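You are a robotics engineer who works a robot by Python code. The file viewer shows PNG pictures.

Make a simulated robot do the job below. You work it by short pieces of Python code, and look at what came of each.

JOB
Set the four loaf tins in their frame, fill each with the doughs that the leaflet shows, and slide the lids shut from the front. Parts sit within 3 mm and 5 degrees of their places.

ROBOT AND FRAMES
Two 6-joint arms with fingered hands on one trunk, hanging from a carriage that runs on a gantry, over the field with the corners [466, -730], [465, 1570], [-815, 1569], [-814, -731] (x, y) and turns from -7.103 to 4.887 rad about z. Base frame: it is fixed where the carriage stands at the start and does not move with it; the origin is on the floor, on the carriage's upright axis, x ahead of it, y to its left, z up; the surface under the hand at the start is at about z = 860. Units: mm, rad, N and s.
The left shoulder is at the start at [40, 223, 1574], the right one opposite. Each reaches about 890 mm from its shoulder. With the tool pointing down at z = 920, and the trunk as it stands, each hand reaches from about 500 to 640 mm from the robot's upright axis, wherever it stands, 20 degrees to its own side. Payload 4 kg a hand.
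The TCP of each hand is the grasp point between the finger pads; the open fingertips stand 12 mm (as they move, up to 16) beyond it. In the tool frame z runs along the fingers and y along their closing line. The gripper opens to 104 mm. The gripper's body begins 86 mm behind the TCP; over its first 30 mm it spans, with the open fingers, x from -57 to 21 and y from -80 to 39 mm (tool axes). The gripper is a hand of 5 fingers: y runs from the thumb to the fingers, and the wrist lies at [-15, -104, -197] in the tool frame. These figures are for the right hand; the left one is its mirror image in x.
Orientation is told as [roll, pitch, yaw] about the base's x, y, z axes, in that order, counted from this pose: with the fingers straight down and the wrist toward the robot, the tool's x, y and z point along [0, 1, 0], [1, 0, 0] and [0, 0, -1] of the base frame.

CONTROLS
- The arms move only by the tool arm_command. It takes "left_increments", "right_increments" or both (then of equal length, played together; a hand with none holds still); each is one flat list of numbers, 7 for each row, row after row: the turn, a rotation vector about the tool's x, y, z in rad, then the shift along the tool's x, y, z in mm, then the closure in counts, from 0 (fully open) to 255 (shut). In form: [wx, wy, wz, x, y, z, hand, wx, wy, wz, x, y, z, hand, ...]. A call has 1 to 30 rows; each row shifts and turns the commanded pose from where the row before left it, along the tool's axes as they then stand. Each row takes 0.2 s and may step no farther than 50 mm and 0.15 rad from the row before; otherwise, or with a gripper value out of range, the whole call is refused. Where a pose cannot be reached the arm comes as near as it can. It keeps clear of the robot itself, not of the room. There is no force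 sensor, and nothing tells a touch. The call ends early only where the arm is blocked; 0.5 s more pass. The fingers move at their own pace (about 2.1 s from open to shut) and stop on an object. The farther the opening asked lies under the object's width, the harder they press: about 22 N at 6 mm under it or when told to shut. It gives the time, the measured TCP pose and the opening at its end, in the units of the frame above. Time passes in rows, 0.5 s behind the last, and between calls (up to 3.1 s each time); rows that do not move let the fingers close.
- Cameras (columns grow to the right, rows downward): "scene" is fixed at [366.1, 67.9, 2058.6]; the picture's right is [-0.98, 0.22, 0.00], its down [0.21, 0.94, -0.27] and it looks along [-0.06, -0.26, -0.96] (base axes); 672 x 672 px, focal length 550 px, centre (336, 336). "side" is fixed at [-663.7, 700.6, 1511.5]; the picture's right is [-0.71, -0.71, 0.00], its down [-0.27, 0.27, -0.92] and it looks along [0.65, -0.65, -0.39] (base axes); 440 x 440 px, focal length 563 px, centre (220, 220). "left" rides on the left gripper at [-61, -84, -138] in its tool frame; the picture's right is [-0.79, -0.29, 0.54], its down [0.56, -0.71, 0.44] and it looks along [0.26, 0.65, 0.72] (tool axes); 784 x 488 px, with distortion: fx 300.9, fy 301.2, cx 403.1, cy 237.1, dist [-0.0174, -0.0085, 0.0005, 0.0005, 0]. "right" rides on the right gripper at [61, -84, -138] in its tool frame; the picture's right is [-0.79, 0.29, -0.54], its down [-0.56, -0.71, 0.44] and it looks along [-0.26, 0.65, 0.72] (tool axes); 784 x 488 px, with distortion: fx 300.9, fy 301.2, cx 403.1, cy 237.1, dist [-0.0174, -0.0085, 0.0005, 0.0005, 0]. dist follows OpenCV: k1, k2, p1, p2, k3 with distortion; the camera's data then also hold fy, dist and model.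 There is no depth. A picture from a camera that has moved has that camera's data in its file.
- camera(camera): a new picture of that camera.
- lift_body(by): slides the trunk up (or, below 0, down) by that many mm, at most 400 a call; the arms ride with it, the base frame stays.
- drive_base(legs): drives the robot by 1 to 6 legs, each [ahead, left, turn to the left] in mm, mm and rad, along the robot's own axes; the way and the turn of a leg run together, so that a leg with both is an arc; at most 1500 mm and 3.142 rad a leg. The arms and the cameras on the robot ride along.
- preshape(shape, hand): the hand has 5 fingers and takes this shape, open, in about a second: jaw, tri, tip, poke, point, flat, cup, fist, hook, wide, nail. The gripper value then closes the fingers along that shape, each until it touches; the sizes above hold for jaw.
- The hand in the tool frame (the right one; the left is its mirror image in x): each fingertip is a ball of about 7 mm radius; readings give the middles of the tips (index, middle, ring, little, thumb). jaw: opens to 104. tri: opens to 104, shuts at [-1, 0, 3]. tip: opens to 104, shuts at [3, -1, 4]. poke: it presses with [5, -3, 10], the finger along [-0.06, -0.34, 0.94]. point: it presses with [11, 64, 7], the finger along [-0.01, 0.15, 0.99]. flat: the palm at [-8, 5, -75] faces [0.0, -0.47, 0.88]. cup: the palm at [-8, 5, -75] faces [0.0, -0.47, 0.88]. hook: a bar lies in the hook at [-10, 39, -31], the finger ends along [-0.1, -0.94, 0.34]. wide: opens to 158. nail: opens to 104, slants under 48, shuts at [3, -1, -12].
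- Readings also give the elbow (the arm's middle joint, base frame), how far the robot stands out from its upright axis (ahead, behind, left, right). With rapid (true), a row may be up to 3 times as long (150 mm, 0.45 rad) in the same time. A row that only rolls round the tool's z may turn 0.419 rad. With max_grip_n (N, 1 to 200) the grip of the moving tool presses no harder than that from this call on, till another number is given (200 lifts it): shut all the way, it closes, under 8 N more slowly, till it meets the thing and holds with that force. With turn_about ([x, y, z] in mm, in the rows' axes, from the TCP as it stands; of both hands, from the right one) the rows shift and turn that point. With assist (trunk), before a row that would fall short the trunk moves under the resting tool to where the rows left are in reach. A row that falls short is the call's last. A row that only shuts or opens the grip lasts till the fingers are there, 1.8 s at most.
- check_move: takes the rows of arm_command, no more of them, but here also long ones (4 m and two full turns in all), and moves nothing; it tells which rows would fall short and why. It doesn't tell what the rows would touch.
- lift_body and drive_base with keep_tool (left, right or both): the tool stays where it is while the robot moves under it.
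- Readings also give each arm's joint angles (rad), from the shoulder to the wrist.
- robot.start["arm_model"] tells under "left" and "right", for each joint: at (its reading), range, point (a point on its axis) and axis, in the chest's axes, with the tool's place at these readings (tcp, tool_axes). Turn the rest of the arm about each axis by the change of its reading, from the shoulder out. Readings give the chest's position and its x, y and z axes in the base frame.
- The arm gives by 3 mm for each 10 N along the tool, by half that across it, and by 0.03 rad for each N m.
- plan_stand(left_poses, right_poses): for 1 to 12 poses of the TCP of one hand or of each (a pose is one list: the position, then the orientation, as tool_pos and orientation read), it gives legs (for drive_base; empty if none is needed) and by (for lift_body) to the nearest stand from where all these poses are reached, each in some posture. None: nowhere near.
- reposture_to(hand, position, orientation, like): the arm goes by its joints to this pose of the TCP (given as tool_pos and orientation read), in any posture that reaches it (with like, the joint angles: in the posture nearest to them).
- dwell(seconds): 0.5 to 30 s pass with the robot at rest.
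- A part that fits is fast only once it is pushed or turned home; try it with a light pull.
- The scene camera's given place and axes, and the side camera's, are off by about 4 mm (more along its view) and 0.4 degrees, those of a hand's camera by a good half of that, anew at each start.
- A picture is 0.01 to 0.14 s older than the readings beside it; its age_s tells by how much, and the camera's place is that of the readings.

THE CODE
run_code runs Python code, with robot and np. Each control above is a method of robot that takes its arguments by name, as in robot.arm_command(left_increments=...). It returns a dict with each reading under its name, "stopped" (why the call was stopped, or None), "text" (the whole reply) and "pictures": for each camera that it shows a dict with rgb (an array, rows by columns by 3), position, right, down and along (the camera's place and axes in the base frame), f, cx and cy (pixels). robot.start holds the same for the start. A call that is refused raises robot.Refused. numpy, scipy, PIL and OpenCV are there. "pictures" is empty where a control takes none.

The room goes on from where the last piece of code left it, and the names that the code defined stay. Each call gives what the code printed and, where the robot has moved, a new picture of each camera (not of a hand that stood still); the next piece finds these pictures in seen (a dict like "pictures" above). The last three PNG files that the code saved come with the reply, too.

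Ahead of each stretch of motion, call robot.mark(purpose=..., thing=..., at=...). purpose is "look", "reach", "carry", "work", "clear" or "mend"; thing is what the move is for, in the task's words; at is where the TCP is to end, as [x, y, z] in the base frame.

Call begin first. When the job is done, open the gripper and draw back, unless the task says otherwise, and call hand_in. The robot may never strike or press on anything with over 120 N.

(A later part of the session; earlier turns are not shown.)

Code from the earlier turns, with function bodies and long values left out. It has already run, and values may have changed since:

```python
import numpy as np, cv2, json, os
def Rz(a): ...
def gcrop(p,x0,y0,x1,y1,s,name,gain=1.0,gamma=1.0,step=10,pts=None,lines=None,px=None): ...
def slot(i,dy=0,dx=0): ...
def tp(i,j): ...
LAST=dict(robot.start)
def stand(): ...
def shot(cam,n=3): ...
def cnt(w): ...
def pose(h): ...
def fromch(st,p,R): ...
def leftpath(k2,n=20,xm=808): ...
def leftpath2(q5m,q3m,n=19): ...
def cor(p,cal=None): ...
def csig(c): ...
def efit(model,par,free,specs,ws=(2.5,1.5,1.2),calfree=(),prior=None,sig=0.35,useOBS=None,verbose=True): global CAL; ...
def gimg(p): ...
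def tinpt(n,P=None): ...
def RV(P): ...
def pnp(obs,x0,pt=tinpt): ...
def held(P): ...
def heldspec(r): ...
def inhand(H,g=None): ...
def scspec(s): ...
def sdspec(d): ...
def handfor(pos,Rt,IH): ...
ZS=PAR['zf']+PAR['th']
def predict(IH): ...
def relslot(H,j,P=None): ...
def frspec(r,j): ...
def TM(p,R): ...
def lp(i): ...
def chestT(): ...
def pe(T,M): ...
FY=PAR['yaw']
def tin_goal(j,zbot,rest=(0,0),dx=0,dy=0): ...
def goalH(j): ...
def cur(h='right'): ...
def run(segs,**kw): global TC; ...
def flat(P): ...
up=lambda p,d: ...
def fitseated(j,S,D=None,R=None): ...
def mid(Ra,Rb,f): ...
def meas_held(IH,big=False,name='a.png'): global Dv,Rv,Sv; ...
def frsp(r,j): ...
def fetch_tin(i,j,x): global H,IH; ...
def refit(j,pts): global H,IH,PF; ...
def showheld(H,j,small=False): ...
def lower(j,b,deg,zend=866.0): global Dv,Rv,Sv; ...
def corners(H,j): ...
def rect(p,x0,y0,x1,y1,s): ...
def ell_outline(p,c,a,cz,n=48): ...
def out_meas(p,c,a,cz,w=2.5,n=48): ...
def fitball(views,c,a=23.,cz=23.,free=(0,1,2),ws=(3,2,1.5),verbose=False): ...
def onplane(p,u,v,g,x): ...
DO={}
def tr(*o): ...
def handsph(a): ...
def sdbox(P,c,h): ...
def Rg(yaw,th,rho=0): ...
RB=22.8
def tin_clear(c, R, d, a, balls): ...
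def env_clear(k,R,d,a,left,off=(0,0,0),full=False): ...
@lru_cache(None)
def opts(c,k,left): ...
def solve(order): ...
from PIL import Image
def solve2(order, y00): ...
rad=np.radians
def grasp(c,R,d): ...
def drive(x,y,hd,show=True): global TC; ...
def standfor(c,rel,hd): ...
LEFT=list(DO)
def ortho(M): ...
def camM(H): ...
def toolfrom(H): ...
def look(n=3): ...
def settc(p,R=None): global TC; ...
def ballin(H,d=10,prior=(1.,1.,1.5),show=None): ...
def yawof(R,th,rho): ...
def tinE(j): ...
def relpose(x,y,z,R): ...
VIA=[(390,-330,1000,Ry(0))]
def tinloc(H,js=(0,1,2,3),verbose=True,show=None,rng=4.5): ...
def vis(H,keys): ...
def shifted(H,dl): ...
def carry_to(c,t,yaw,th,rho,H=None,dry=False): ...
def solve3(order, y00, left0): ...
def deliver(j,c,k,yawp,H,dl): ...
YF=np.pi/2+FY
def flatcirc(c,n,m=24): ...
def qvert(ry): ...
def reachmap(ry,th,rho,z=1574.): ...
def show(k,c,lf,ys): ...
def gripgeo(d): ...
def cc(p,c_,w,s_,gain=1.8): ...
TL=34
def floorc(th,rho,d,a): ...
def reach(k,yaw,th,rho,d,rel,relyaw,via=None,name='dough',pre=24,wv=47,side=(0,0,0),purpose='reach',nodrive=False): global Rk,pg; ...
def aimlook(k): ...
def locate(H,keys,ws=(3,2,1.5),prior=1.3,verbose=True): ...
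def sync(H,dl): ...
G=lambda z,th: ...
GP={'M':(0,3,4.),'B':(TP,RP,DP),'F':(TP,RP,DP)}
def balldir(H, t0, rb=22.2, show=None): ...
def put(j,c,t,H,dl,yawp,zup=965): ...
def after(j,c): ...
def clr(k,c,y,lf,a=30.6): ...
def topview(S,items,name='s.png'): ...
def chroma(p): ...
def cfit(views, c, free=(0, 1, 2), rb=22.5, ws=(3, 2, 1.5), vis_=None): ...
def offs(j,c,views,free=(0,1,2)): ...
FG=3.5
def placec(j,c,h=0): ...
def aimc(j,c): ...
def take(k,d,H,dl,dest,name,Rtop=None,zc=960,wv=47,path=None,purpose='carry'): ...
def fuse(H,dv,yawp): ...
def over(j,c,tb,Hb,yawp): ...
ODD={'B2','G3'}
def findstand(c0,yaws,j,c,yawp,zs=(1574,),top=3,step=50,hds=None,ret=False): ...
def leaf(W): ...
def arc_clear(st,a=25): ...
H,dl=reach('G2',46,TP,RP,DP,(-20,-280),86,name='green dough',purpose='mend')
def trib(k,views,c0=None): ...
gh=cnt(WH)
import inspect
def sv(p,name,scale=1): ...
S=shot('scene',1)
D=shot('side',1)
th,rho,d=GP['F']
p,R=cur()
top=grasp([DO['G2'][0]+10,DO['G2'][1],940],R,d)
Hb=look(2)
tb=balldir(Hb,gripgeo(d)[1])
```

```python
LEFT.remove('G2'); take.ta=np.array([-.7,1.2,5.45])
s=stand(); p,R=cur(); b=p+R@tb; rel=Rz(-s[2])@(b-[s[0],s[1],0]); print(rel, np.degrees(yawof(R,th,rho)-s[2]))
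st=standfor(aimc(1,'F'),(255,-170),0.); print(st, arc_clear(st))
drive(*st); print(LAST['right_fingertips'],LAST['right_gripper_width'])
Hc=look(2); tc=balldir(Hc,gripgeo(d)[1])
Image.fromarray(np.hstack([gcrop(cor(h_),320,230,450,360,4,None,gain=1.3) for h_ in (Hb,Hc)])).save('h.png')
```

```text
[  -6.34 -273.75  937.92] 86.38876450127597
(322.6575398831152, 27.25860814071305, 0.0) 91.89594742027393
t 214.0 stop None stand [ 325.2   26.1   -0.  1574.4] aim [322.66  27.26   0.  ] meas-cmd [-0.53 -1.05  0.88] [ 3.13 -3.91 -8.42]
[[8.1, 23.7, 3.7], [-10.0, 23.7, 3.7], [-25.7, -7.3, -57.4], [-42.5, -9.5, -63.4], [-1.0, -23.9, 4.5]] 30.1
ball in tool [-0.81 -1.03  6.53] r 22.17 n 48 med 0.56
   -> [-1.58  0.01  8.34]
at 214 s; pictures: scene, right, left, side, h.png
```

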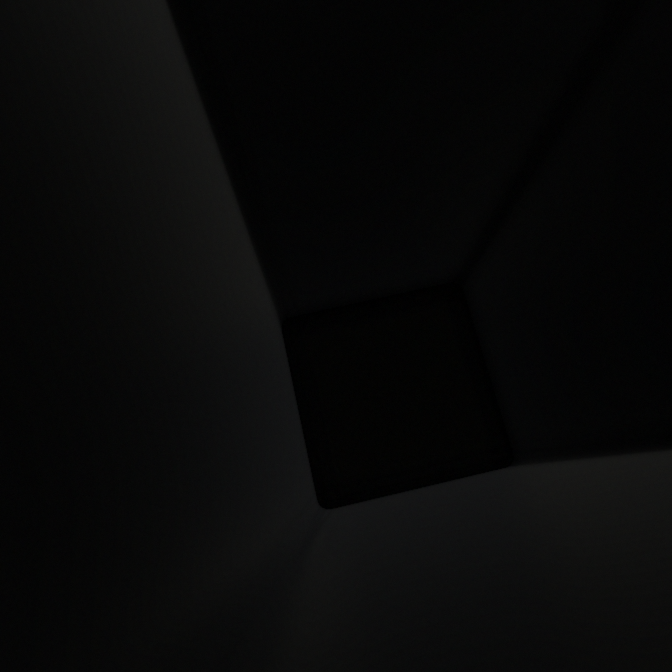

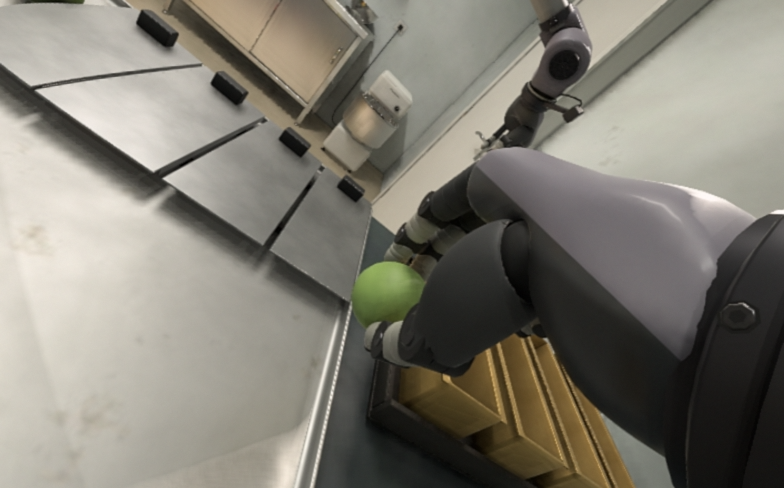

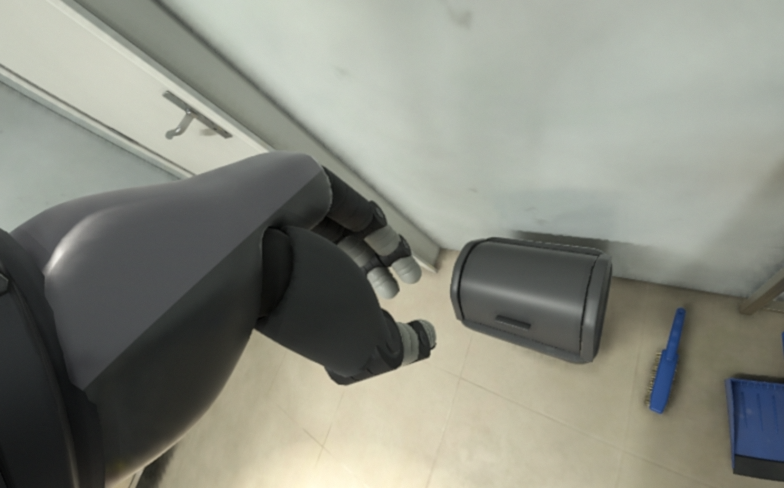

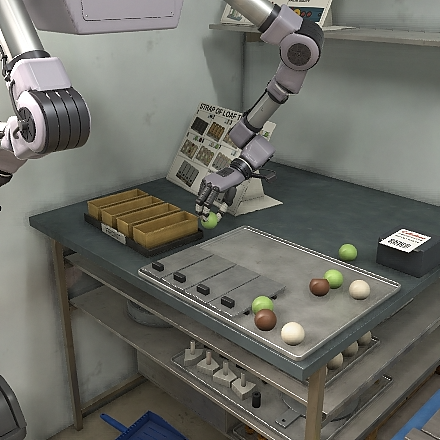

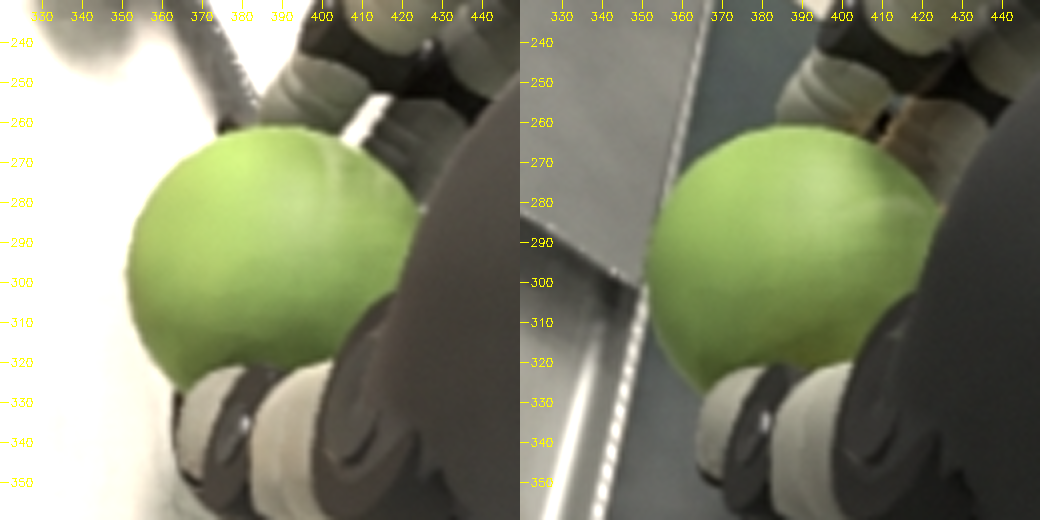

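```python
def hoverto(j,c,t,yawp,g,z=958,first=None):
    th,rho,d=GP[c]; R=Rg(yawp,th,rho); b=aimc(j,c); p,R0=cur(); pe=np.r_[b[:2],z]-R@t
    w=[]
    if p[2]<pe[2]-4:
        u=(pe-p)*[1,1,0]; u/=np.linalg.norm(u); w=[(np.r_[p[:2]+45*u[:2],pe[2]+2],R0,40,25)]
    run([(w+[(pe,R,45,0)],g)]); print(LAST['right_fingertips'])
def seetin(c,tb,yawp):
    d=GP[c][2]; H=look(); t=balldir(H,gripgeo(d)[1]); dv=tinloc(H,rng=5,show='t.png'); dl=fuse(H,dv,yawp); print('reading-picture',pose('right')[0]-H['tool'][0],'used',dl)
    assert np.linalg.norm(t-tb)<2.5 and abs(dv).max()<4.8
    return H,.7*take.ta+.3*t,dl
hoverto(1,'F',take.ta,YF,gh)
H,t,dl=seetin('F',tc,YF); print(t)
```

```text
rows 9 err 0.0 margin 0.25 smin 97 dq 0.13 [-0.35  0.27  1.72  1.32 -1.32 -1.79]
t 216.7 stop None | right [574.8, -148.2, 963.9] [-0.115, -0.382, 1.541] w 30.1 | base [324.1, 25.5, -0.002]
  off target [-1.46 -2.39  1.39] [ 0.18 -1.98 -2.79]
[[8.1, 23.7, 3.7], [-10.0, 23.7, 3.7], [-25.7, -7.3, -57.4], [-42.5, -9.5, -63.4], [-1.0, -23.9, 4.5]]
ball in tool [-0.15 -0.73  6.63] r 21.54 n 51 med 0.61
   -> [-0.78  0.13  8.12]
tin delta [-0.1  0.2  0.5] n 205 score 0.75
reading-picture [-0.76 -0.58 -0.3 ] used [-0.23 -0.02  0.21]
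[-0.72  0.88  6.25]
at 217 s; pictures: scene, right, side, t.png
```

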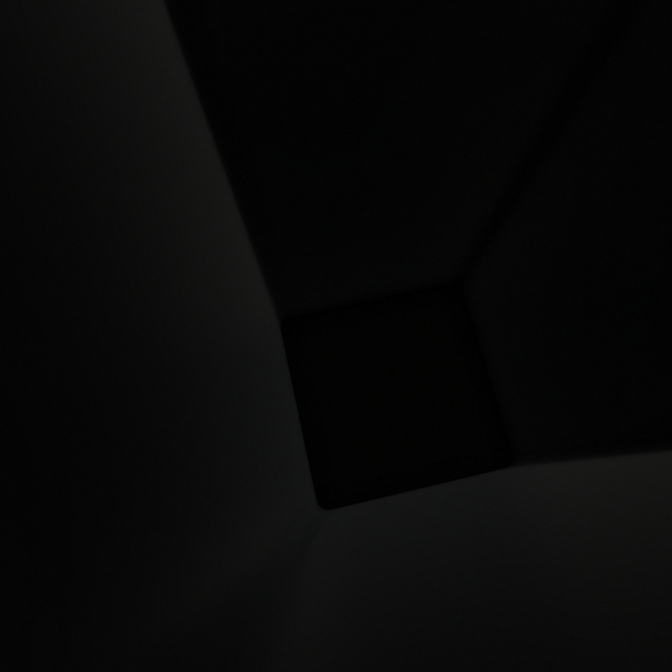

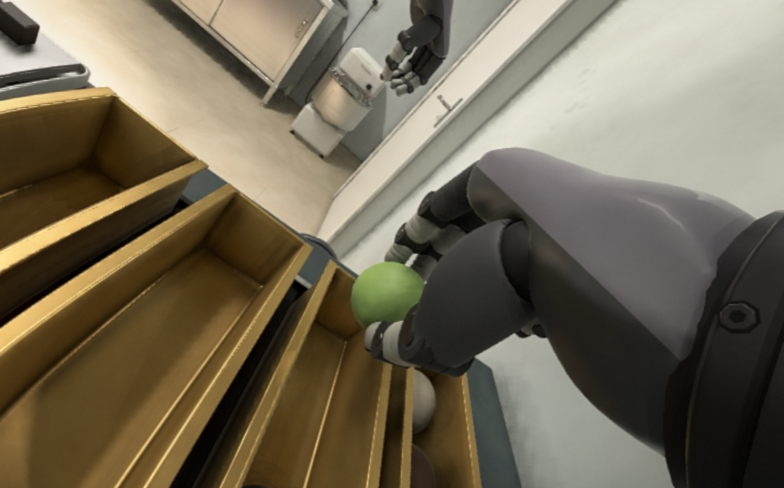

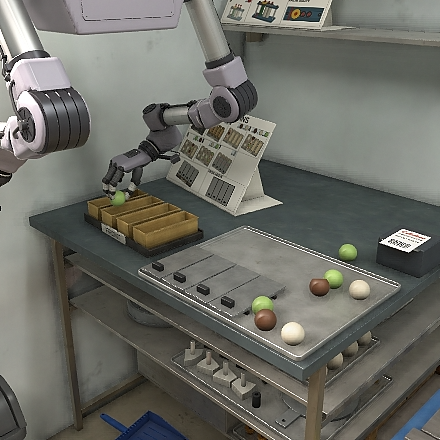

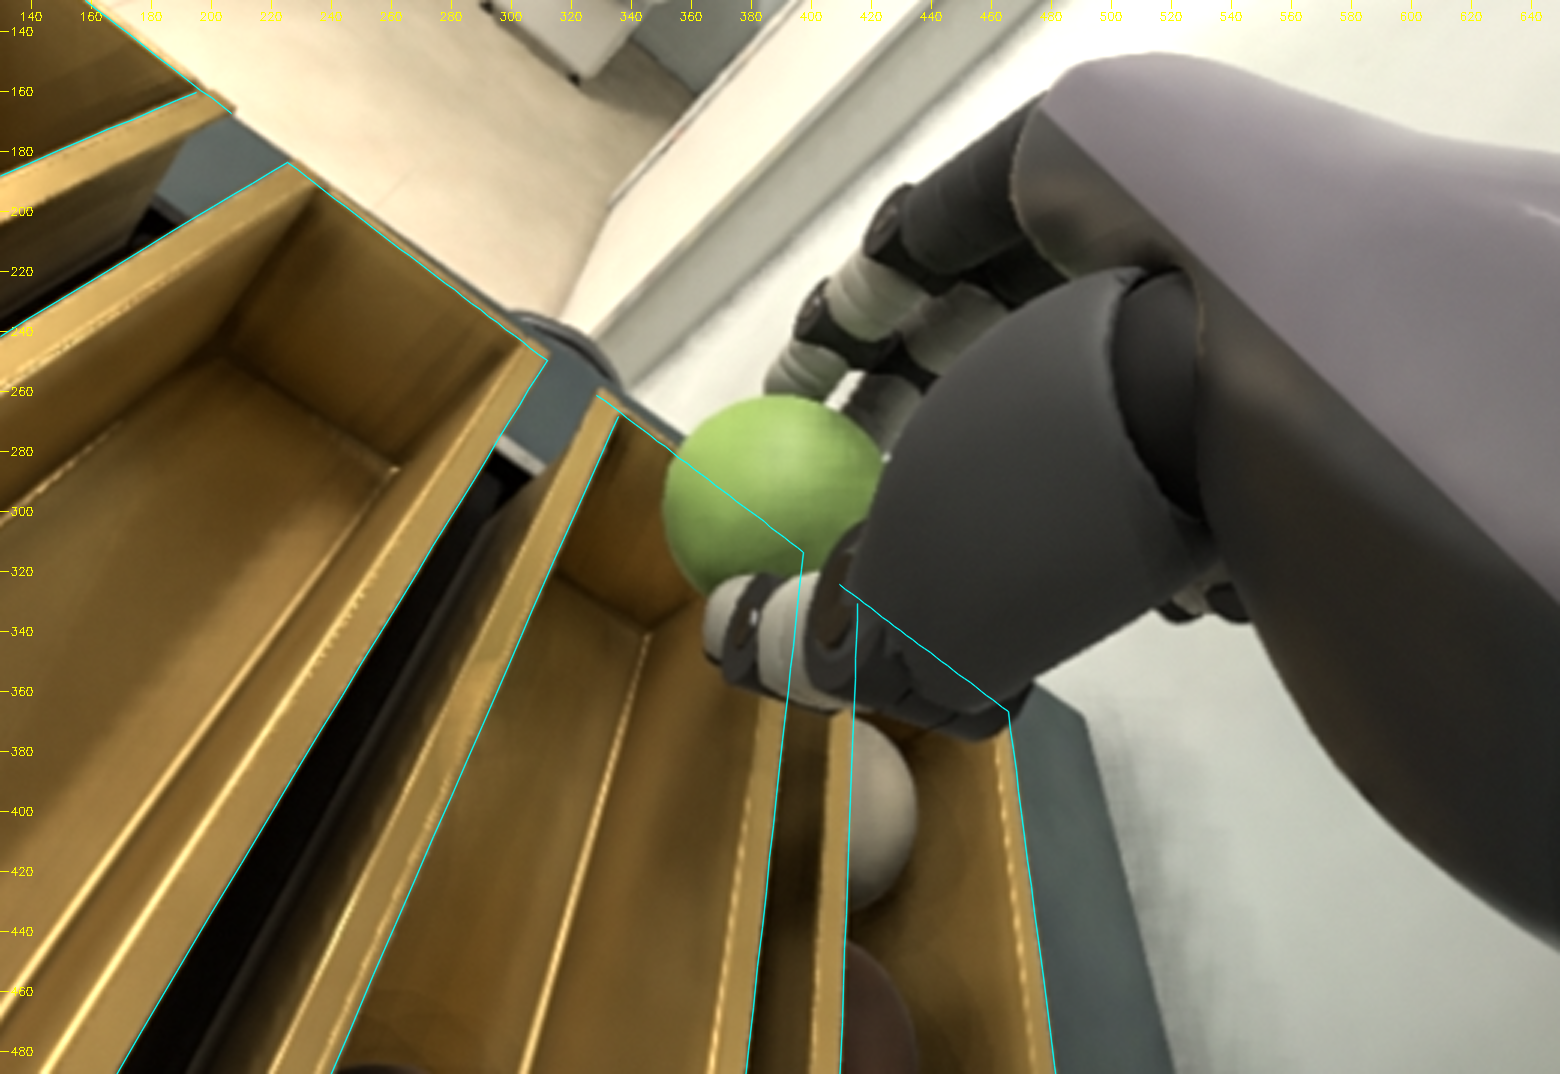

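```python
def put(j,c,t,H,dl,yawp,zup=965,end=None,gh_=None):
    gh_=gh if gh_ is None else gh_
    sync(H,dl); th,rho,d=GP[c]; R=Rg(yawp,0 if c=='M' else TL,rho)
    b=aimc(j,c)-[0,0,np.clip((t[2]-3.5-d)*.7,-3,2)]; pp=b-R@t; g=cnt(42 if c=='M' else 42.5)
    inw=np.zeros(3) if c=='M' else Rz(FY)@[0,1.2 if c=='B' else -1.2,0]
    run([([(up(pp,944-b[2]),R,22,8),(up(pp,12),R,20,0),(pp,R,9,0)],gh_),(1,gh_),([(pp+inw,R,9,0)] if c!='M' else 1,g),(1,g)])
    print(LAST['right_fingertips']); put.H=look(2)
    q=pp+inw-(30 if c=='M' else 24)*R[:,2]; top=np.r_[q[:2],zup+11]; w=[(q,R,14,10),(top,R,35,0)]
    if end is not None: w=[(q,R,14,10),(np.r_[q[:2],950],R,30,15),(*end,35,0)]; top=end[0]
    robot.mark(purpose='clear',thing='dough',at=np.array(top).tolist())
    run([(w,g)])
Rv=Rg(YF,0,3); pe=np.r_[slot(1,20,0),975]
put(1,'F',t,H,dl,YF,end=(pe,Rv))
H=look(); dl=tinloc(H,rng=5); 
for c in 'BF':
    c0=placec(1,c); x=fitball([H],c0-dl,22.4,22.4,free=(0,1),verbose=True); print(c,'off',Rz(-FY)@(x[:3]+dl-c0))
gcrop(cor(H),200,200,520,488,4,'h.png',pts=np.vstack([ell_outline(H,placec(1,c)-dl,22.8,22.6,24)[0] for c in 'BF']),step=20,gain=1.8)
```

```text
rows 10 err 0.0 margin 0.58 smin 78 dq 0.13 [-0.13  0.27  1.14  1.59 -1.43 -2.21]
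t 219.2 stop None | right [575.7, -149.9, 899.7] [-0.123, -0.591, 1.567] w 35.9 | base [324.1, 25.5, -0.002]
  off target [-0.37 -1.83 -0.36] [ 1.28  2.58 -2.46]
[[8.1, 26.5, 4.1], [-10.0, 26.9, 3.5], [-25.7, -7.3, -57.4], [-42.5, -9.5, -63.4], [-0.7, -26.7, 4.0]]
rows 10 err 0.0 margin 0.52 smin 83 dq 0.17 [-0.39  0.12  1.94  0.75 -1.44 -1.53]
t 221.8 stop None | right [574.8, -175.7, 974.7] [-0.051, -0.003, 1.497] w 42.6 | base [324.1, 25.5, -0.002]
  off target [ 0.8  -1.54 -0.3 ] [ 3.09  1.14 -3.79]
tin delta [-0.9 -1.5 -0.6] n 286 score 0.76
[ 573.59 -250.75  889.6    22.4    22.4 ] n 24 med 1.13
B off [ 2.7  -1.39  0.  ]
[ 578.86 -141.59  889.6    22.4    22.4 ] n 37 med 0.84
F off [ 0.32 -4.13  0.  ]
at 222 s; pictures: scene, right, side, h.png
```

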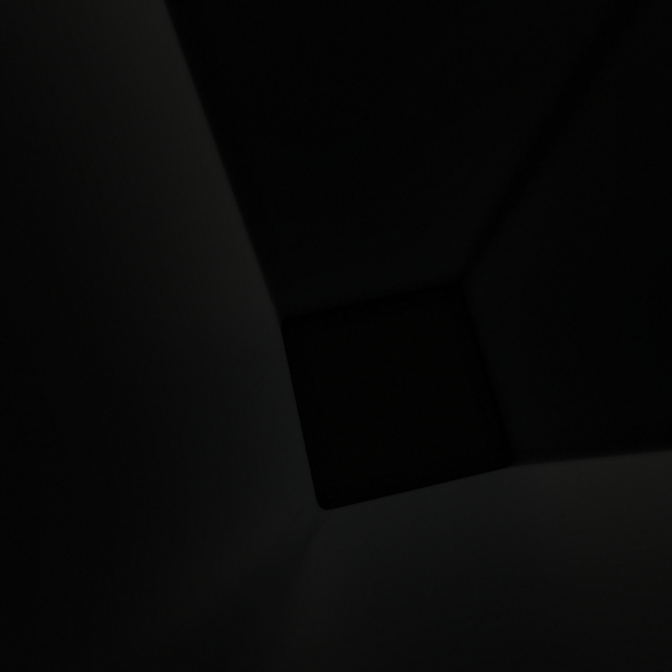

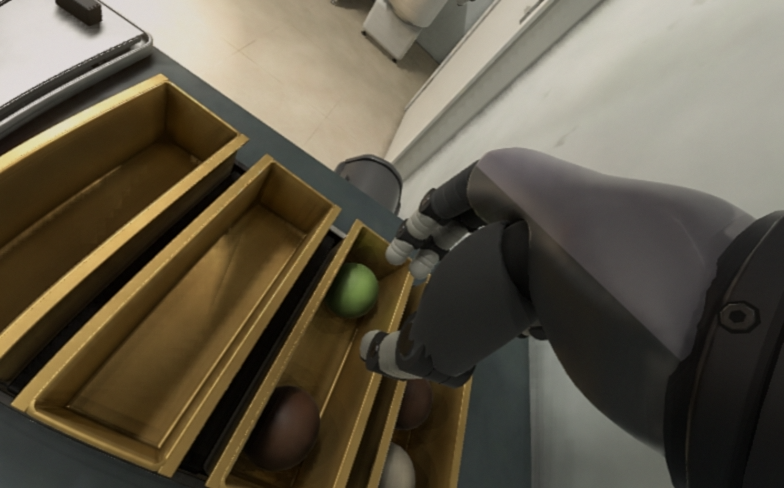

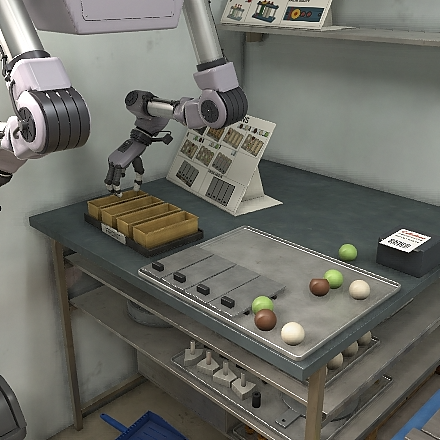

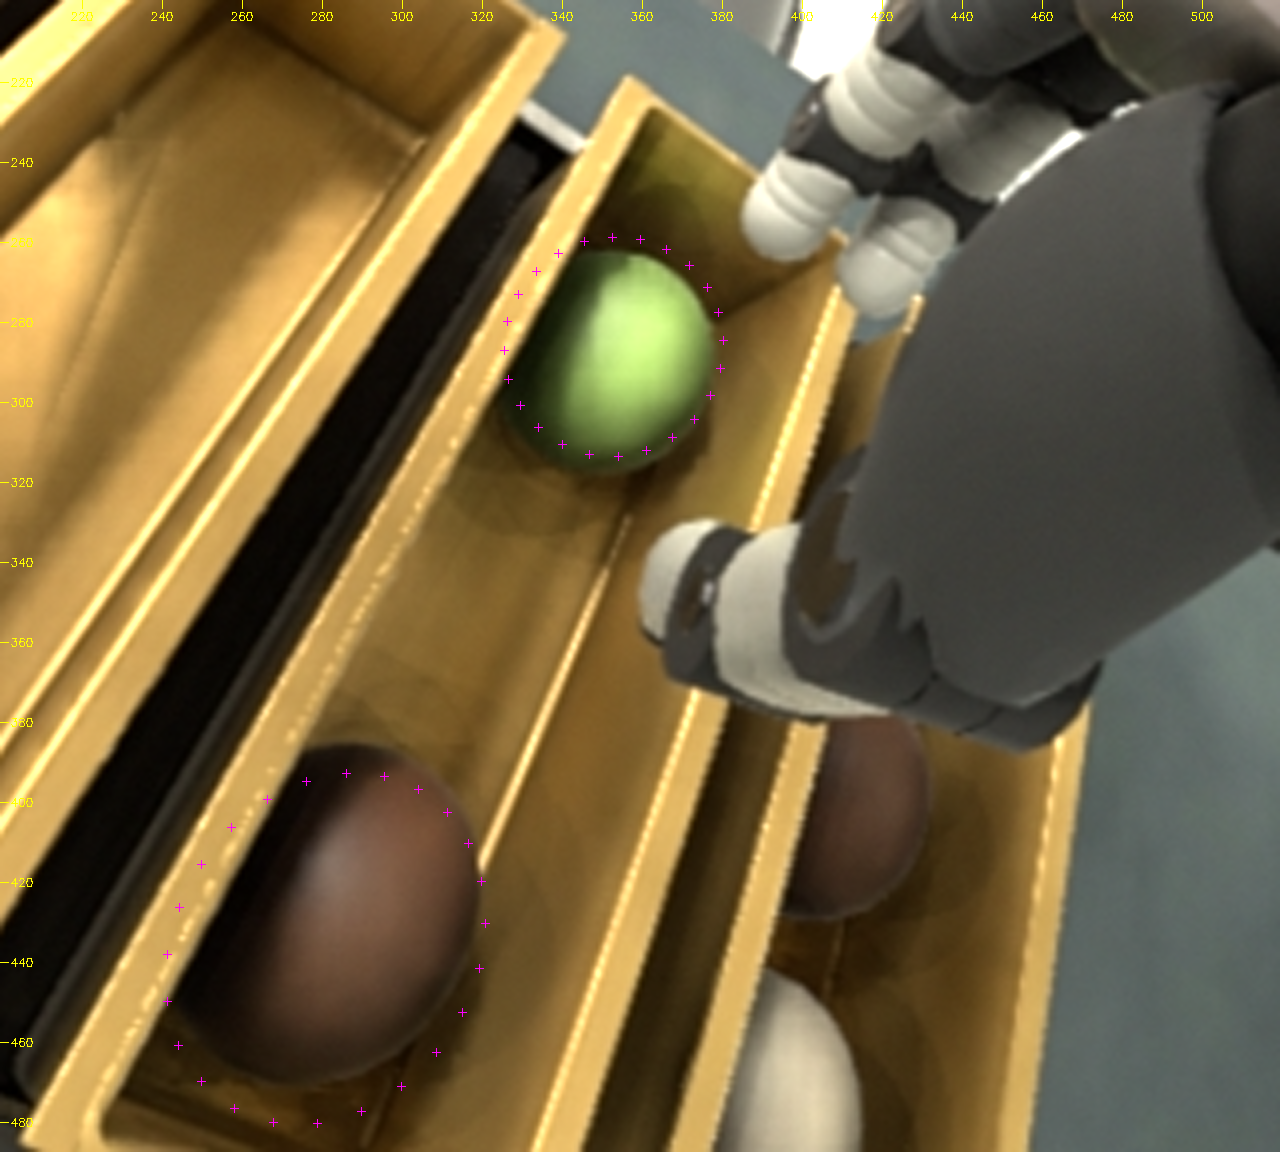

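```python
H=look(4); dl=tinloc(H,rng=5,show='t.png'); 
OF={}
for c,g0 in (('B',(-2,4.5)),('F',(0,-4))):
    c0=placec(1,c); x=fitball([H],c0-dl+Rz(FY)@[*g0,0],22.6,22.5,free=(0,1),ws=(1.5,1.2,1),verbose=True); OF[c]=Rz(-FY)@(x[:3]+dl-c0); print(c,'off',OF[c])
    x=fitball([H],x[:3],22.6,22.5,free=(0,1,2),ws=(1.2,1),verbose=True); print(c,'off free z',Rz(-FY)@(x[:3]+dl-c0))
gcrop(cor(H),200,200,420,488,5,'h.png',pts=np.vstack([ell_outline(H,placec(1,c)-dl+Rz(FY)@OF[c],22.7,22.6,24)[0] for c in 'BF']),step=20,gain=2)
print(H['tool'][0],pose('right')[0],cur()[0])
```

```text
tin delta [-0.9 -1.5 -0.6] n 286 score 0.77
[ 568.83 -245.24  889.6    22.6    22.5 ] n 34 med 0.59
B off [-2.43  3.77  0.  ]
[ 568.91 -245.25  889.31   22.6    22.5 ] n 35 med 0.56
B off free z [-2.35  3.77 -0.29]
[ 578.82 -141.64  889.6    22.6    22.5 ] n 36 med 0.58
F off [ 0.29 -4.18  0.  ]
[ 578.2  -142.35  890.9    22.6    22.5 ] n 37 med 0.44
F off free z [-0.28 -4.93  1.3 ]
[ 574.   -175.11  974.81] [ 574.8 -175.7  974.7] [ 574.   -174.16  975.  ]
at 222 s; pictures: t.png, h.png
```

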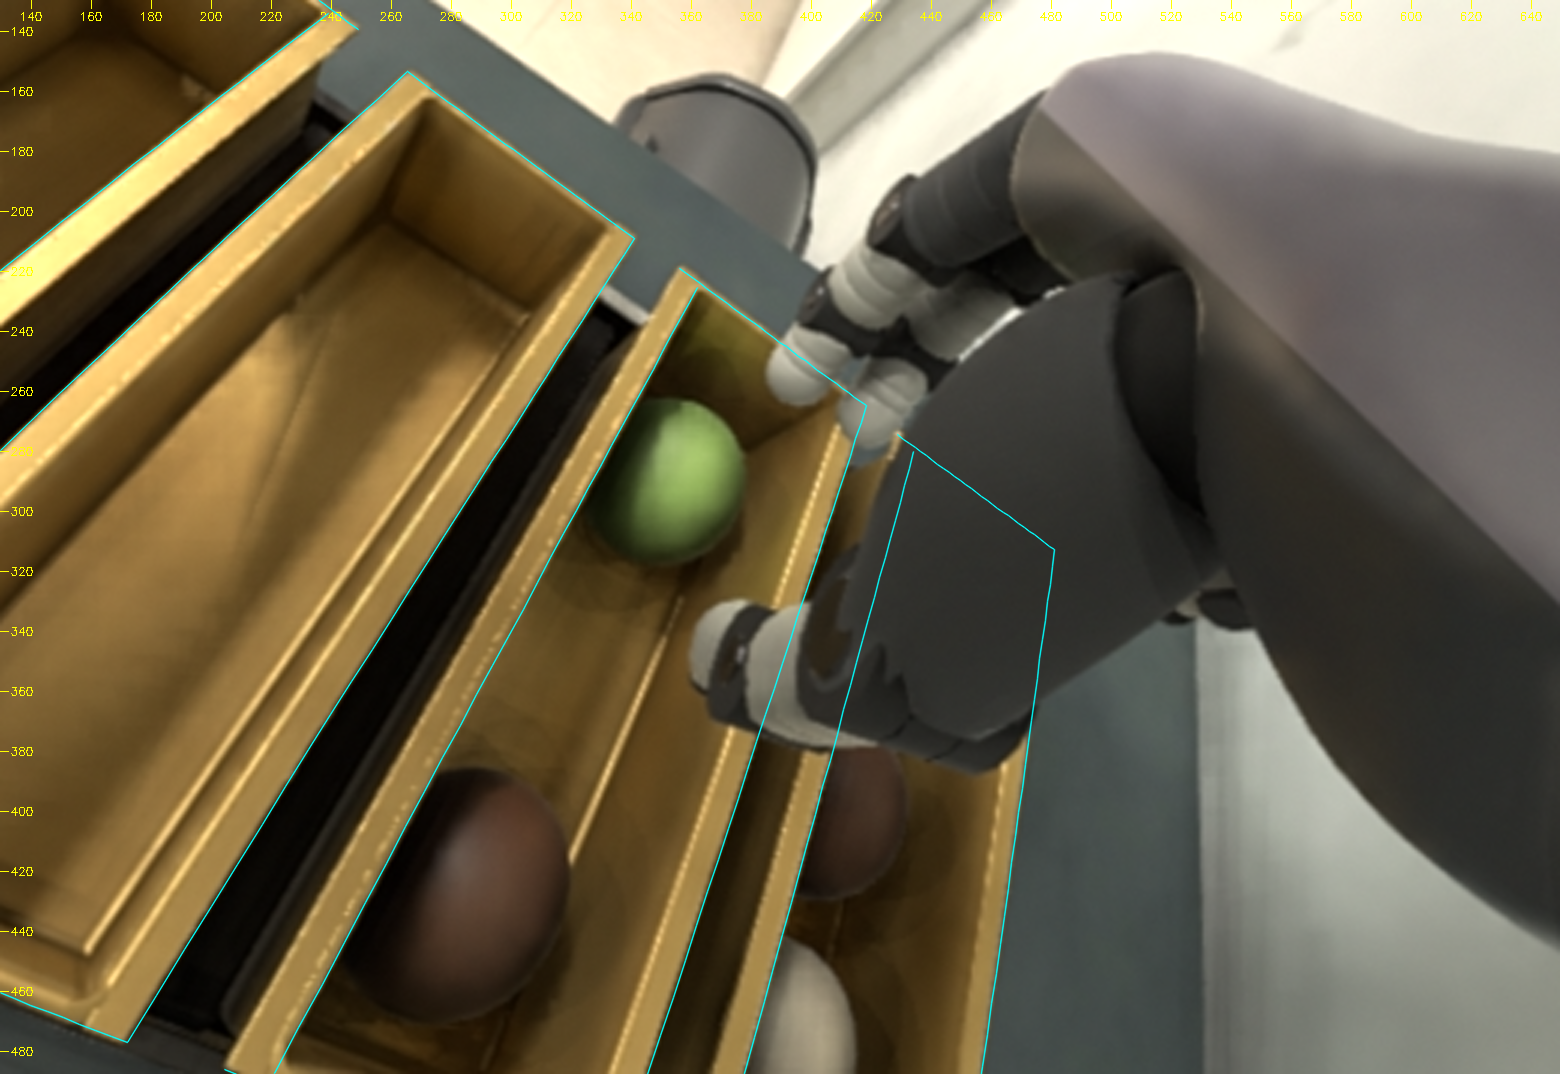

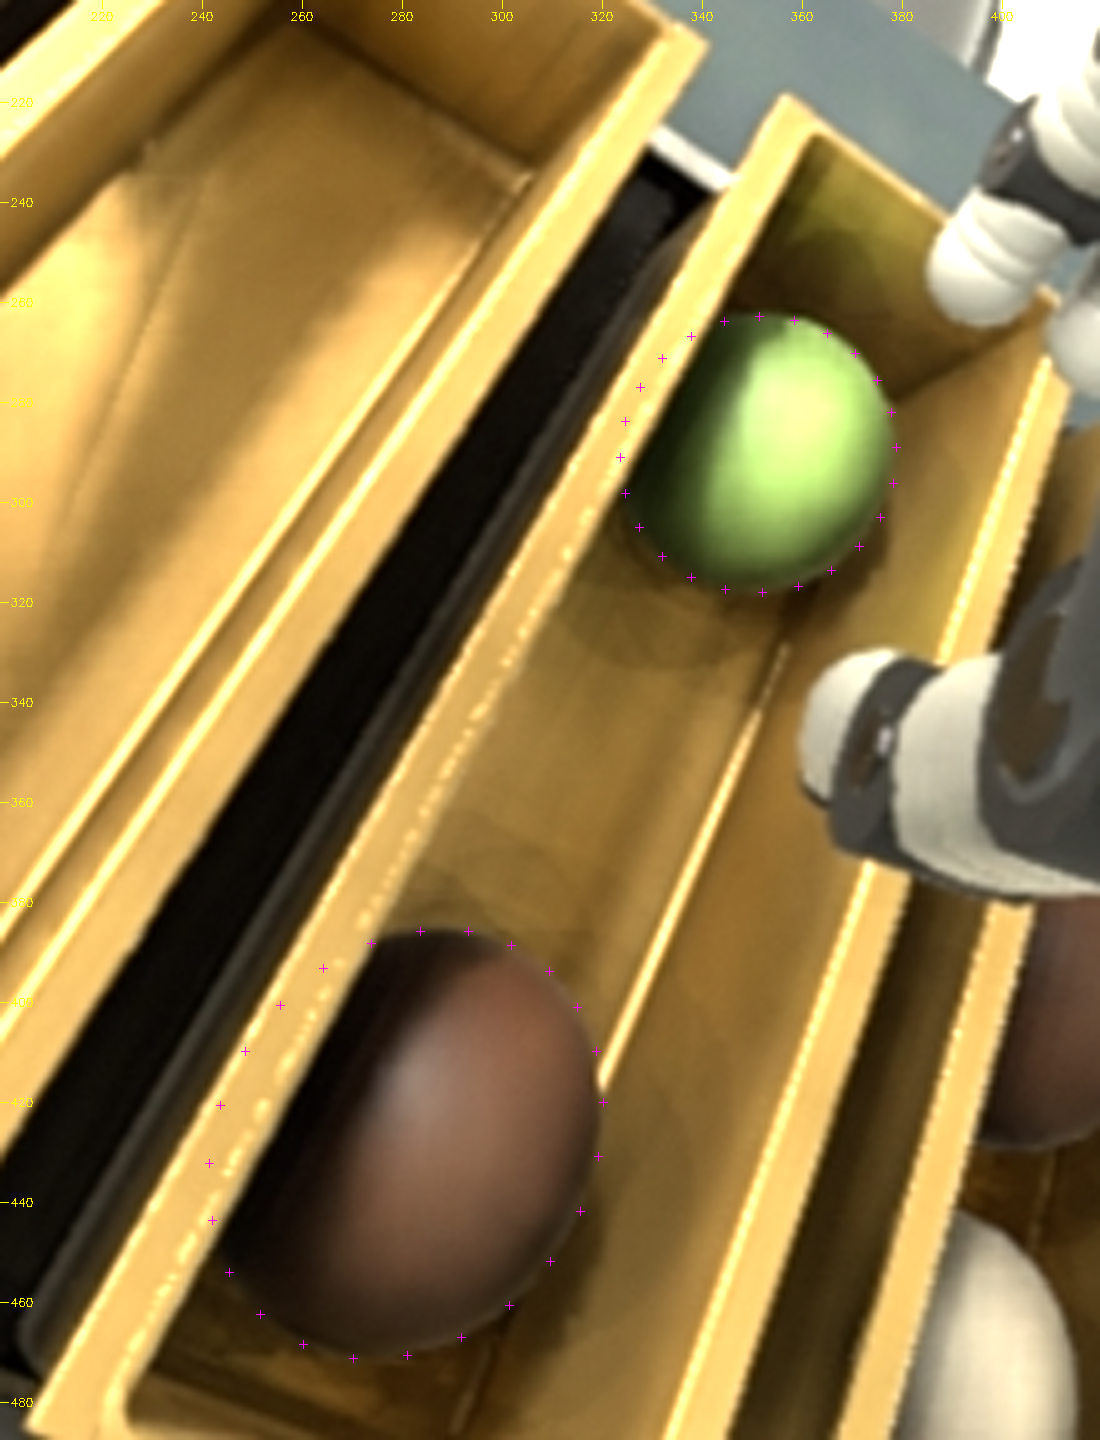

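```python
print(LAST['right_fingertips'],RB)
def tinO(j): return np.r_[placec(j,'M')[:2],0]
def w2t(j,P): return (np.atleast_2d(P)-tinO(j))@Rz(FY)
def t2w(j,P): return (Rz(FY)@np.array(P,float))+tinO(j)
def dense_hand(a):
    S,nm=handsph(a); out=[];N=[]
    for i in range(0,len(S),5):
        for t in np.linspace(0,1,13): out.append(S[i]+(S[i+4]-S[i])*t); N.append(nm[i][:-3]+'%.1f'%(float(nm[i][-3:])+t))
    return np.array(out),N
def tclear(p,R,a):
    # p,R in tin frame (z absolute)
    S,nm=dense_hand(a); P=p+S[:,:3]@R.T-[0,0,ZS+3]; r=S[:,3]; o={}
    o['side']=np.min([np.minimum(sdbox(P,[s*27+k*80,0,-29],[1,86.5,29]),sdbox(P,[s*30+k*80,0,-1],[3,86.5,1])) for s in(1,-1) for k in(-1,0,1)],0)-r
    o['end']=np.min([sdbox(P,[k*80,s*85.5,-29],[28,1,29]) for s in(1,-1) for k in(-1,0,1)],0)-r
    o['floor']=P[:,2]+56-r
    return {k:(round(float(v.min()),1),nm[v.argmin()]) for k,v in o.items()}
def bdist(p,R,a,c):
    S,nm=dense_hand(a); P=p+S[:,:3]@R.T; v=np.linalg.norm(P-c,axis=1)-S[:,3]-RB; i=v.argmin(); n=(c-P[i]); return round(float(v[i]),2),nm[i],np.round(n/np.linalg.norm(n),2)
print(placec(1,'M'),ZS)
a=15
for th_ in (0,10,20,30):
  for z in (894,898,902):
    R=Rg(np.pi/2,th_,3); tipm=np.array([-1,a,3.7]); 
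    for y in np.arange(15,40,.1):
        p=np.array([0,y,z])-R@tipm
        if bdist(p,R,a,np.array([0,56,889.6]))[0]<0: break
    print('F',th_,z,p.round(1),bdist(p,R,a,np.array([0,56,889.6])),tclear(p,R,a),bdist(p-[0,8,0],R,a,np.array([-2.4,-52.2,889.6]))[:2])
for yw in (90,75,65):
 for th_ in (0,-10,-20):
  for z in (895,899):
    R=Rg(rad(yw),th_,3); tipm=np.array([-.5,-a,3.5]); 
    for y in np.arange(-15,-40,-.1):
        p=np.array([-10,y,z])-R@tipm
        if bdist(p,R,a,np.array([0,-56,889.6]))[0]<0: break
    print('B',yw,th_,z,p.round(1),bdist(p,R,a,np.array([0,-56,889.6])),tclear(p+[-3,5,0],R,a)['side'])
```

```text
[[7.9, 28.2, 3.2], [-10.0, 29.0, 3.9], [-25.9, -6.5, -55.7], [-42.6, -9.7, -62.2], [0.1, -29.8, 3.0]] 22.8
[ 574.01 -194.81  889.  ] 925.4868840969274
F 0 894 [ -1.2   4.5 897.6] (-0.03, 'mid1.0', array([-0.25,  0.78, -0.58])) {'side': (-4.3, 'ring2.0'), 'end': (30.1, 'mid2.0'), 'floor': (14.2, 'idx0.0')} (-1.94, 'th1.0')
F 0 898 [ -1.2   8.1 901.6] (-0.04, 'mid1.0', array([-0.25,  0.66, -0.71])) {'side': (-0.4, 'ring2.0'), 'end': (27.2, 'mid2.0'), 'floor': (18.2, 'idx0.0')} (3.43, 'th1.0')
F 0 902 [ -1.2  12.5 905.6] (-0.02, 'mid0.7', array([-0.26,  0.66, -0.7 ])) {'side': (3.6, 'ring2.0'), 'end': (24.1, 'mid2.0'), 'floor': (22.2, 'idx0.0')} (9.37, 'th1.0')
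F 10 894 [ -1.1   8.1 895. ] (-0.06, 'mid0.9', array([-0.25,  0.76, -0.6 ])) {'side': (-3.1, 'ring1.0'), 'end': (33.6, 'mid2.0'), 'floor': (9.6, 'th0.0')} (-4.97, 'th1.0')
F 10 898 [ -1.1  11.2 899. ] (-0.04, 'mid0.6', array([-0.26,  0.77, -0.58])) {'side': (0.7, 'ring1.0'), 'end': (31.5, 'mid2.0'), 'floor': (13.6, 'th0.0')} (-0.24, 'th1.0')
F 10 902 [ -1.1  14.3 903. ] (-0.03, 'mid0.3', array([-0.27,  0.76, -0.59])) {'side': (4.4, 'idx1.6'), 'end': (29.8, 'mid1.9'), 'floor': (17.6, 'th0.0')} (4.57, 'th1.0')
F 20 894 [ -0.9  10.8 892.3] (-0.07, 'mid0.5', array([-0.26,  0.86, -0.43])) {'side': (-6.2, 'ring1.0'), 'end': (29.3, 'th2.1'), 'floor': (4.5, 'th0.0')} (-9.32, 'th1.3')
F 20 898 [ -0.9  12.9 896.3] (-0.05, 'mid0.3', array([-0.27,  0.84, -0.47])) {'side': (-3.0, 'ring1.0'), 'end': (31.6, 'th2.0'), 'floor': (8.5, 'th0.0')} (-5.09, 'th1.2')
F 20 902 [ -0.9  14.9 900.3] (-0.09, 'idx0.0', array([ 0.29,  0.87, -0.41])) {'side': (0.9, 'ring1.0'), 'end': (34.0, 'th2.0'), 'floor': (12.5, 'th0.0')} (-0.96, 'th1.2')
F 30 894 [ -0.8  12.7 889.7] (-0.06, 'mid0.2', array([-0.27,  0.91, -0.31])) {'side': (-7.2, 'ring1.4'), 'end': (14.2, 'palm0.8'), 'floor': (-0.3, 'th0.0')} (-16.85, 'th1.6')
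F 30 898 [ -0.8  14.  893.7] (-0.09, 'idx0.0', array([ 0.29,  0.92, -0.27])) {'side': (-6.7, 'ring1.0'), 'end': (18.0, 'palm0.8'), 'floor': (3.7, 'th0.0')} (-12.87, 'th1.5')
F 30 902 [ -0.8  15.5 897.7] (-0.08, 'idx0.0', array([ 0.29,  0.87, -0.4 ])) {'side': (-3.9, 'ring1.0'), 'end': (21.8, 'palm0.8'), 'floor': (7.7, 'th0.0')} (-8.86, 'th1.5')
B 90 0 895 [-10.7  -8.2 898.5] (-0.02, 'th0.9', array([ 0.35, -0.69, -0.63])) (-9.5, 'idx1.8')
B 90 0 899 [-10.7 -11.9 902.5] (-0.06, 'th0.7', array([ 0.35, -0.68, -0.65])) (-8.7, 'idx1.7')
B 90 -10 895 [-10.5 -11.1 895.8] (-0.06, 'th0.6', array([ 0.35, -0.78, -0.51])) (-10.4, 'idx2.1')
B 90 -10 899 [-10.5 -13.6 899.8] (-0.05, 'th0.3', array([ 0.35, -0.79, -0.51])) (-10.0, 'idx2.0')
B 90 -20 895 [-10.4 -12.8 893.1] (-0.02, 'th0.2', array([ 0.35, -0.87, -0.34])) (-10.8, 'idx2.2')
B 90 -20 899 [-10.4 -14.5 897.1] (-0.08, 'th0.1', array([ 0.35, -0.86, -0.37])) (-10.4, 'idx2.2')
B 75 0 895 [ -6.8 -10.4 898.5] (-0.02, 'th0.8', array([ 0.41, -0.72, -0.56])) (-4.9, 'th1.5')
B 75 0 899 [ -6.8 -13.5 902.5] (-0.06, 'th0.5', array([ 0.39, -0.72, -0.57])) (-3.9, 'th1.4')
B 75 -10 895 [ -6.5 -12.3 895.8] (-0.01, 'th0.4', array([ 0.38, -0.82, -0.42])) (-7.8, 'ring2.1')
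B 75 -10 899 [ -6.5 -14.5 899.8] (-0.04, 'th0.2', array([ 0.37, -0.81, -0.46])) (-7.1, 'ring2.0')
B 75 -20 895 [ -6.4 -13.6 893.1] (-0.08, 'th0.2', array([ 0.36, -0.89, -0.29])) (-10.3, 'ring2.2')
B 75 -20 899 [ -6.4 -15.  897.1] (-0.06, 'th0.0', array([ 0.35, -0.88, -0.32])) (-10.3, 'ring2.2')
B 65 0 895 [ -4.3 -12.5 898.5] (-0.04, 'th0.6', array([ 0.43, -0.76, -0.48])) (-7.3, 'th1.5')
B 65 0 899 [ -4.3 -15.1 902.5] (-0.06, 'th0.3', array([ 0.4 , -0.78, -0.49])) (-6.2, 'th1.3')
B 65 -10 895 [ -4.  -13.7 895.8] (-0.04, 'th0.3', array([ 0.38, -0.84, -0.38])) (-9.6, 'ring1.8')
B 65 -10 899 [ -4.  -15.6 899.8] (-0.06, 'th0.2', array([ 0.37, -0.83, -0.42])) (-7.6, 'ring2.0')
B 65 -20 895 [ -3.9 -14.7 893.1] (-0.09, 'th0.2', array([ 0.36, -0.89, -0.29])) (-9.6, 'ring1.4')
B 65 -20 899 [ -3.9 -15.9 897.1] (-0.01, 'th0.0', array([ 0.35, -0.88, -0.32])) (-9.5, 'ring1.4')
at 222 s; pictures: none, as the robot has not moved
```

```python
cB0=np.array([-2.4,-52.2,889.6]); cF0=np.array([.3,51.8,889.6]); cB1=np.array([0,-56.3,889.6]); cF1=np.array([0,56.3,889.6])
a=22; SH,NH=dense_hand(a)
def dense_hand(a,_c={},_f=dense_hand):
    if a not in _c: _c[a]=_f(a)
    return _c[a]
def touch(p0,u,R,a,c):
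    lo,hi=0,30
    for i in range(14):
        m=(lo+hi)/2
        if bdist(p0+m*u,R,a,c)[0]<0: hi=m
        else: lo=m
    return p0+lo*u
res=[]
for th_ in (0,5,10):
  for rh in (0,3,6,9):
    for z in (900,902,904):
        R=Rg(np.pi/2,th_,rh); p0=np.array([0,-8,z]); p0=p0-[(R@[-1,0,3.7])[0],0,0]; p=touch(p0,np.array([0,1.,0]),R,a,cF1); cl=tclear(p,R,a)['side']; b=bdist(p,R,a,cF1)
        res.append((b[2][2],th_,rh,z,p.round(1),cl,bdist(p-[0,4.5,0],R,a,cB0)[0]))
for r in sorted([r for r in res if r[5][0]>1],key=lambda r:-r[0])[:8]: print('F',r)
res=[]; u=np.array([2.4,-3.8,0]); u/=np.linalg.norm(u)
for yw in (90,80,72,65):
 for th_ in (0,-5,-10):
  for rh in (-3,0,3,6,9):
    for z in (902,904):
      for x in (-5,-8,-11):
        R=Rg(rad(yw),th_,rh); tp=R@[-.5,-a,3.5]; p0=np.array([x-tp[0],-27-tp[1],z])-12*u; p=touch(p0,u,R,a,cB1); cl=min(tclear(p,R,a)['side'],tclear(p-6.5*u,R,a)['side']); b=bdist(p,R,a,cB1)
        res.append((round(float(b[2]@u),2),b[2],yw,th_,rh,z,x,p.round(1),cl,bdist(p-6.5*u,R,a,cF1)[0]))
for r in sorted([r for r in res if r[8][0]>1 and r[9]>0],key=lambda r:-r[0])[:8]: print('B',r)
```

```text
F (np.float64(-0.4), 5, 6, 904, array([ -1.4,   8.4, 904. ]), (2.3, 'idx1.7'), 2.45)
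F (np.float64(-0.4), 10, 6, 902, array([ -1.4,   8.4, 902. ]), (2.2, 'idx1.7'), -1.24)
F (np.float64(-0.46), 10, 6, 904, array([ -1.4,   9.4, 904. ]), (2.7, 'idx1.6'), 0.85)
F (np.float64(-0.48), 10, 3, 904, array([ -1.2,   9.6, 904. ]), (4.4, 'idx1.5'), 1.01)
F (np.float64(-0.49), 10, 0, 904, array([ -1. ,   9.4, 904. ]), (4.2, 'ring1.0'), 0.88)
F (np.float64(-0.49), 10, 3, 900, array([ -1.2,   7.2, 900. ]), (1.8, 'ring1.0'), -3.41)
F (np.float64(-0.5), 10, 0, 902, array([ -1. ,   8.2, 902. ]), (2.2, 'ring1.0'), -1.31)
F (np.float64(-0.5), 10, 6, 900, array([ -1.4,   7.3, 900. ]), (1.7, 'idx1.7'), -3.32)
B (0.82, array([ 0.13, -0.89, -0.44]), 80, -5, 9, 904, -5, array([ -0.1,  -7.7, 904. ]), (1.9, 'ring2.0'), 3.69)
B (0.81, array([ 0.18, -0.85, -0.5 ]), 80, 0, 6, 904, -5, array([ -1.1,  -6.6, 904. ]), (2.1, 'th1.3'), 5.34)
B (0.79, array([ 0.18, -0.82, -0.54]), 80, 0, 3, 904, -5, array([ -1. ,  -6.6, 904. ]), (1.9, 'ring2.0'), 5.49)
at 222 s; pictures: none, as the robot has not moved
```

```python
def TP_(j,p,yw,th,rh): return t2w(j,p),Rg(rad(yw)+FY,th,rh)
R=Rg(np.pi/2,2,4); p=np.array([-1.2,1.,903.5]); print(tclear(p,R,22),bdist(p,R,22,cF0),bdist(p,R,22,cB0))
dlf=fuse(H,dl,YF); print(dlf); sync(H,.5*(dl+dlf))
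P1=TP_(1,p,90,2,4); robot.mark(purpose='mend',thing='end doughs of the second tin',at=P1[0].tolist())
gn=cnt(29.5)
run([([(up(P1[0],45),P1[1],25,15),(P1[0],P1[1],14,0)],gn)],max_grip_n=200); print(LAST['right_fingertips'])
H=look(3); dl=tinloc(H,rng=5,show='t.png'); print('tool in tin',w2t(1,H['tool'][0]+dl),'reading',w2t(1,pose('right')[0]))
x=fitball([H],t2w(1,cF0)-dl,22.6,22.5,free=(0,1),ws=(1.5,1.2,1),verbose=True); print(w2t(1,x[:3]+dl))
```

```text
{'side': (3.0, 'ring2.0'), 'end': (33.8, 'mid2.0'), 'floor': (19.9, 'th0.0')} (0.83, 'mid0.6', array([-0.24,  0.75, -0.62])) (1.07, 'th0.6', array([-0.02, -0.8 , -0.6 ]))
[-0.32 -0.96 -0.36]
rows 6 err 0.0 margin 0.56 smin 117 dq 0.07 [-0.33  0.17  1.64  0.88 -1.27 -1.72]
t 223.3 stop None | right [572.7, -192.6, 904.0] [-0.068, -0.032, 1.497] w 30.6 | base [324.1, 25.5, -0.002]
  off target [-0.18  1.13  0.5 ] [-2.68  2.05 -6.17]
[[7.1, 22.2, 4.0], [-9.8, 20.1, 3.9], [-25.9, -8.1, -56.1], [-42.6, -9.7, -62.2], [-0.2, -22.1, 2.8]]
tin delta [-0.2 -0.8 -0.2] n 208 score 0.82
tool in tin [[ -1.31   2.08 903.78]] reading [[ -1.46   2.12 904.  ]]
[ 576.52 -141.49  889.8    22.6    22.5 ] n 24 med 0.96
[[ -1.37  52.56 889.6 ]]
at 223 s; pictures: scene, right, side, t.png
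```

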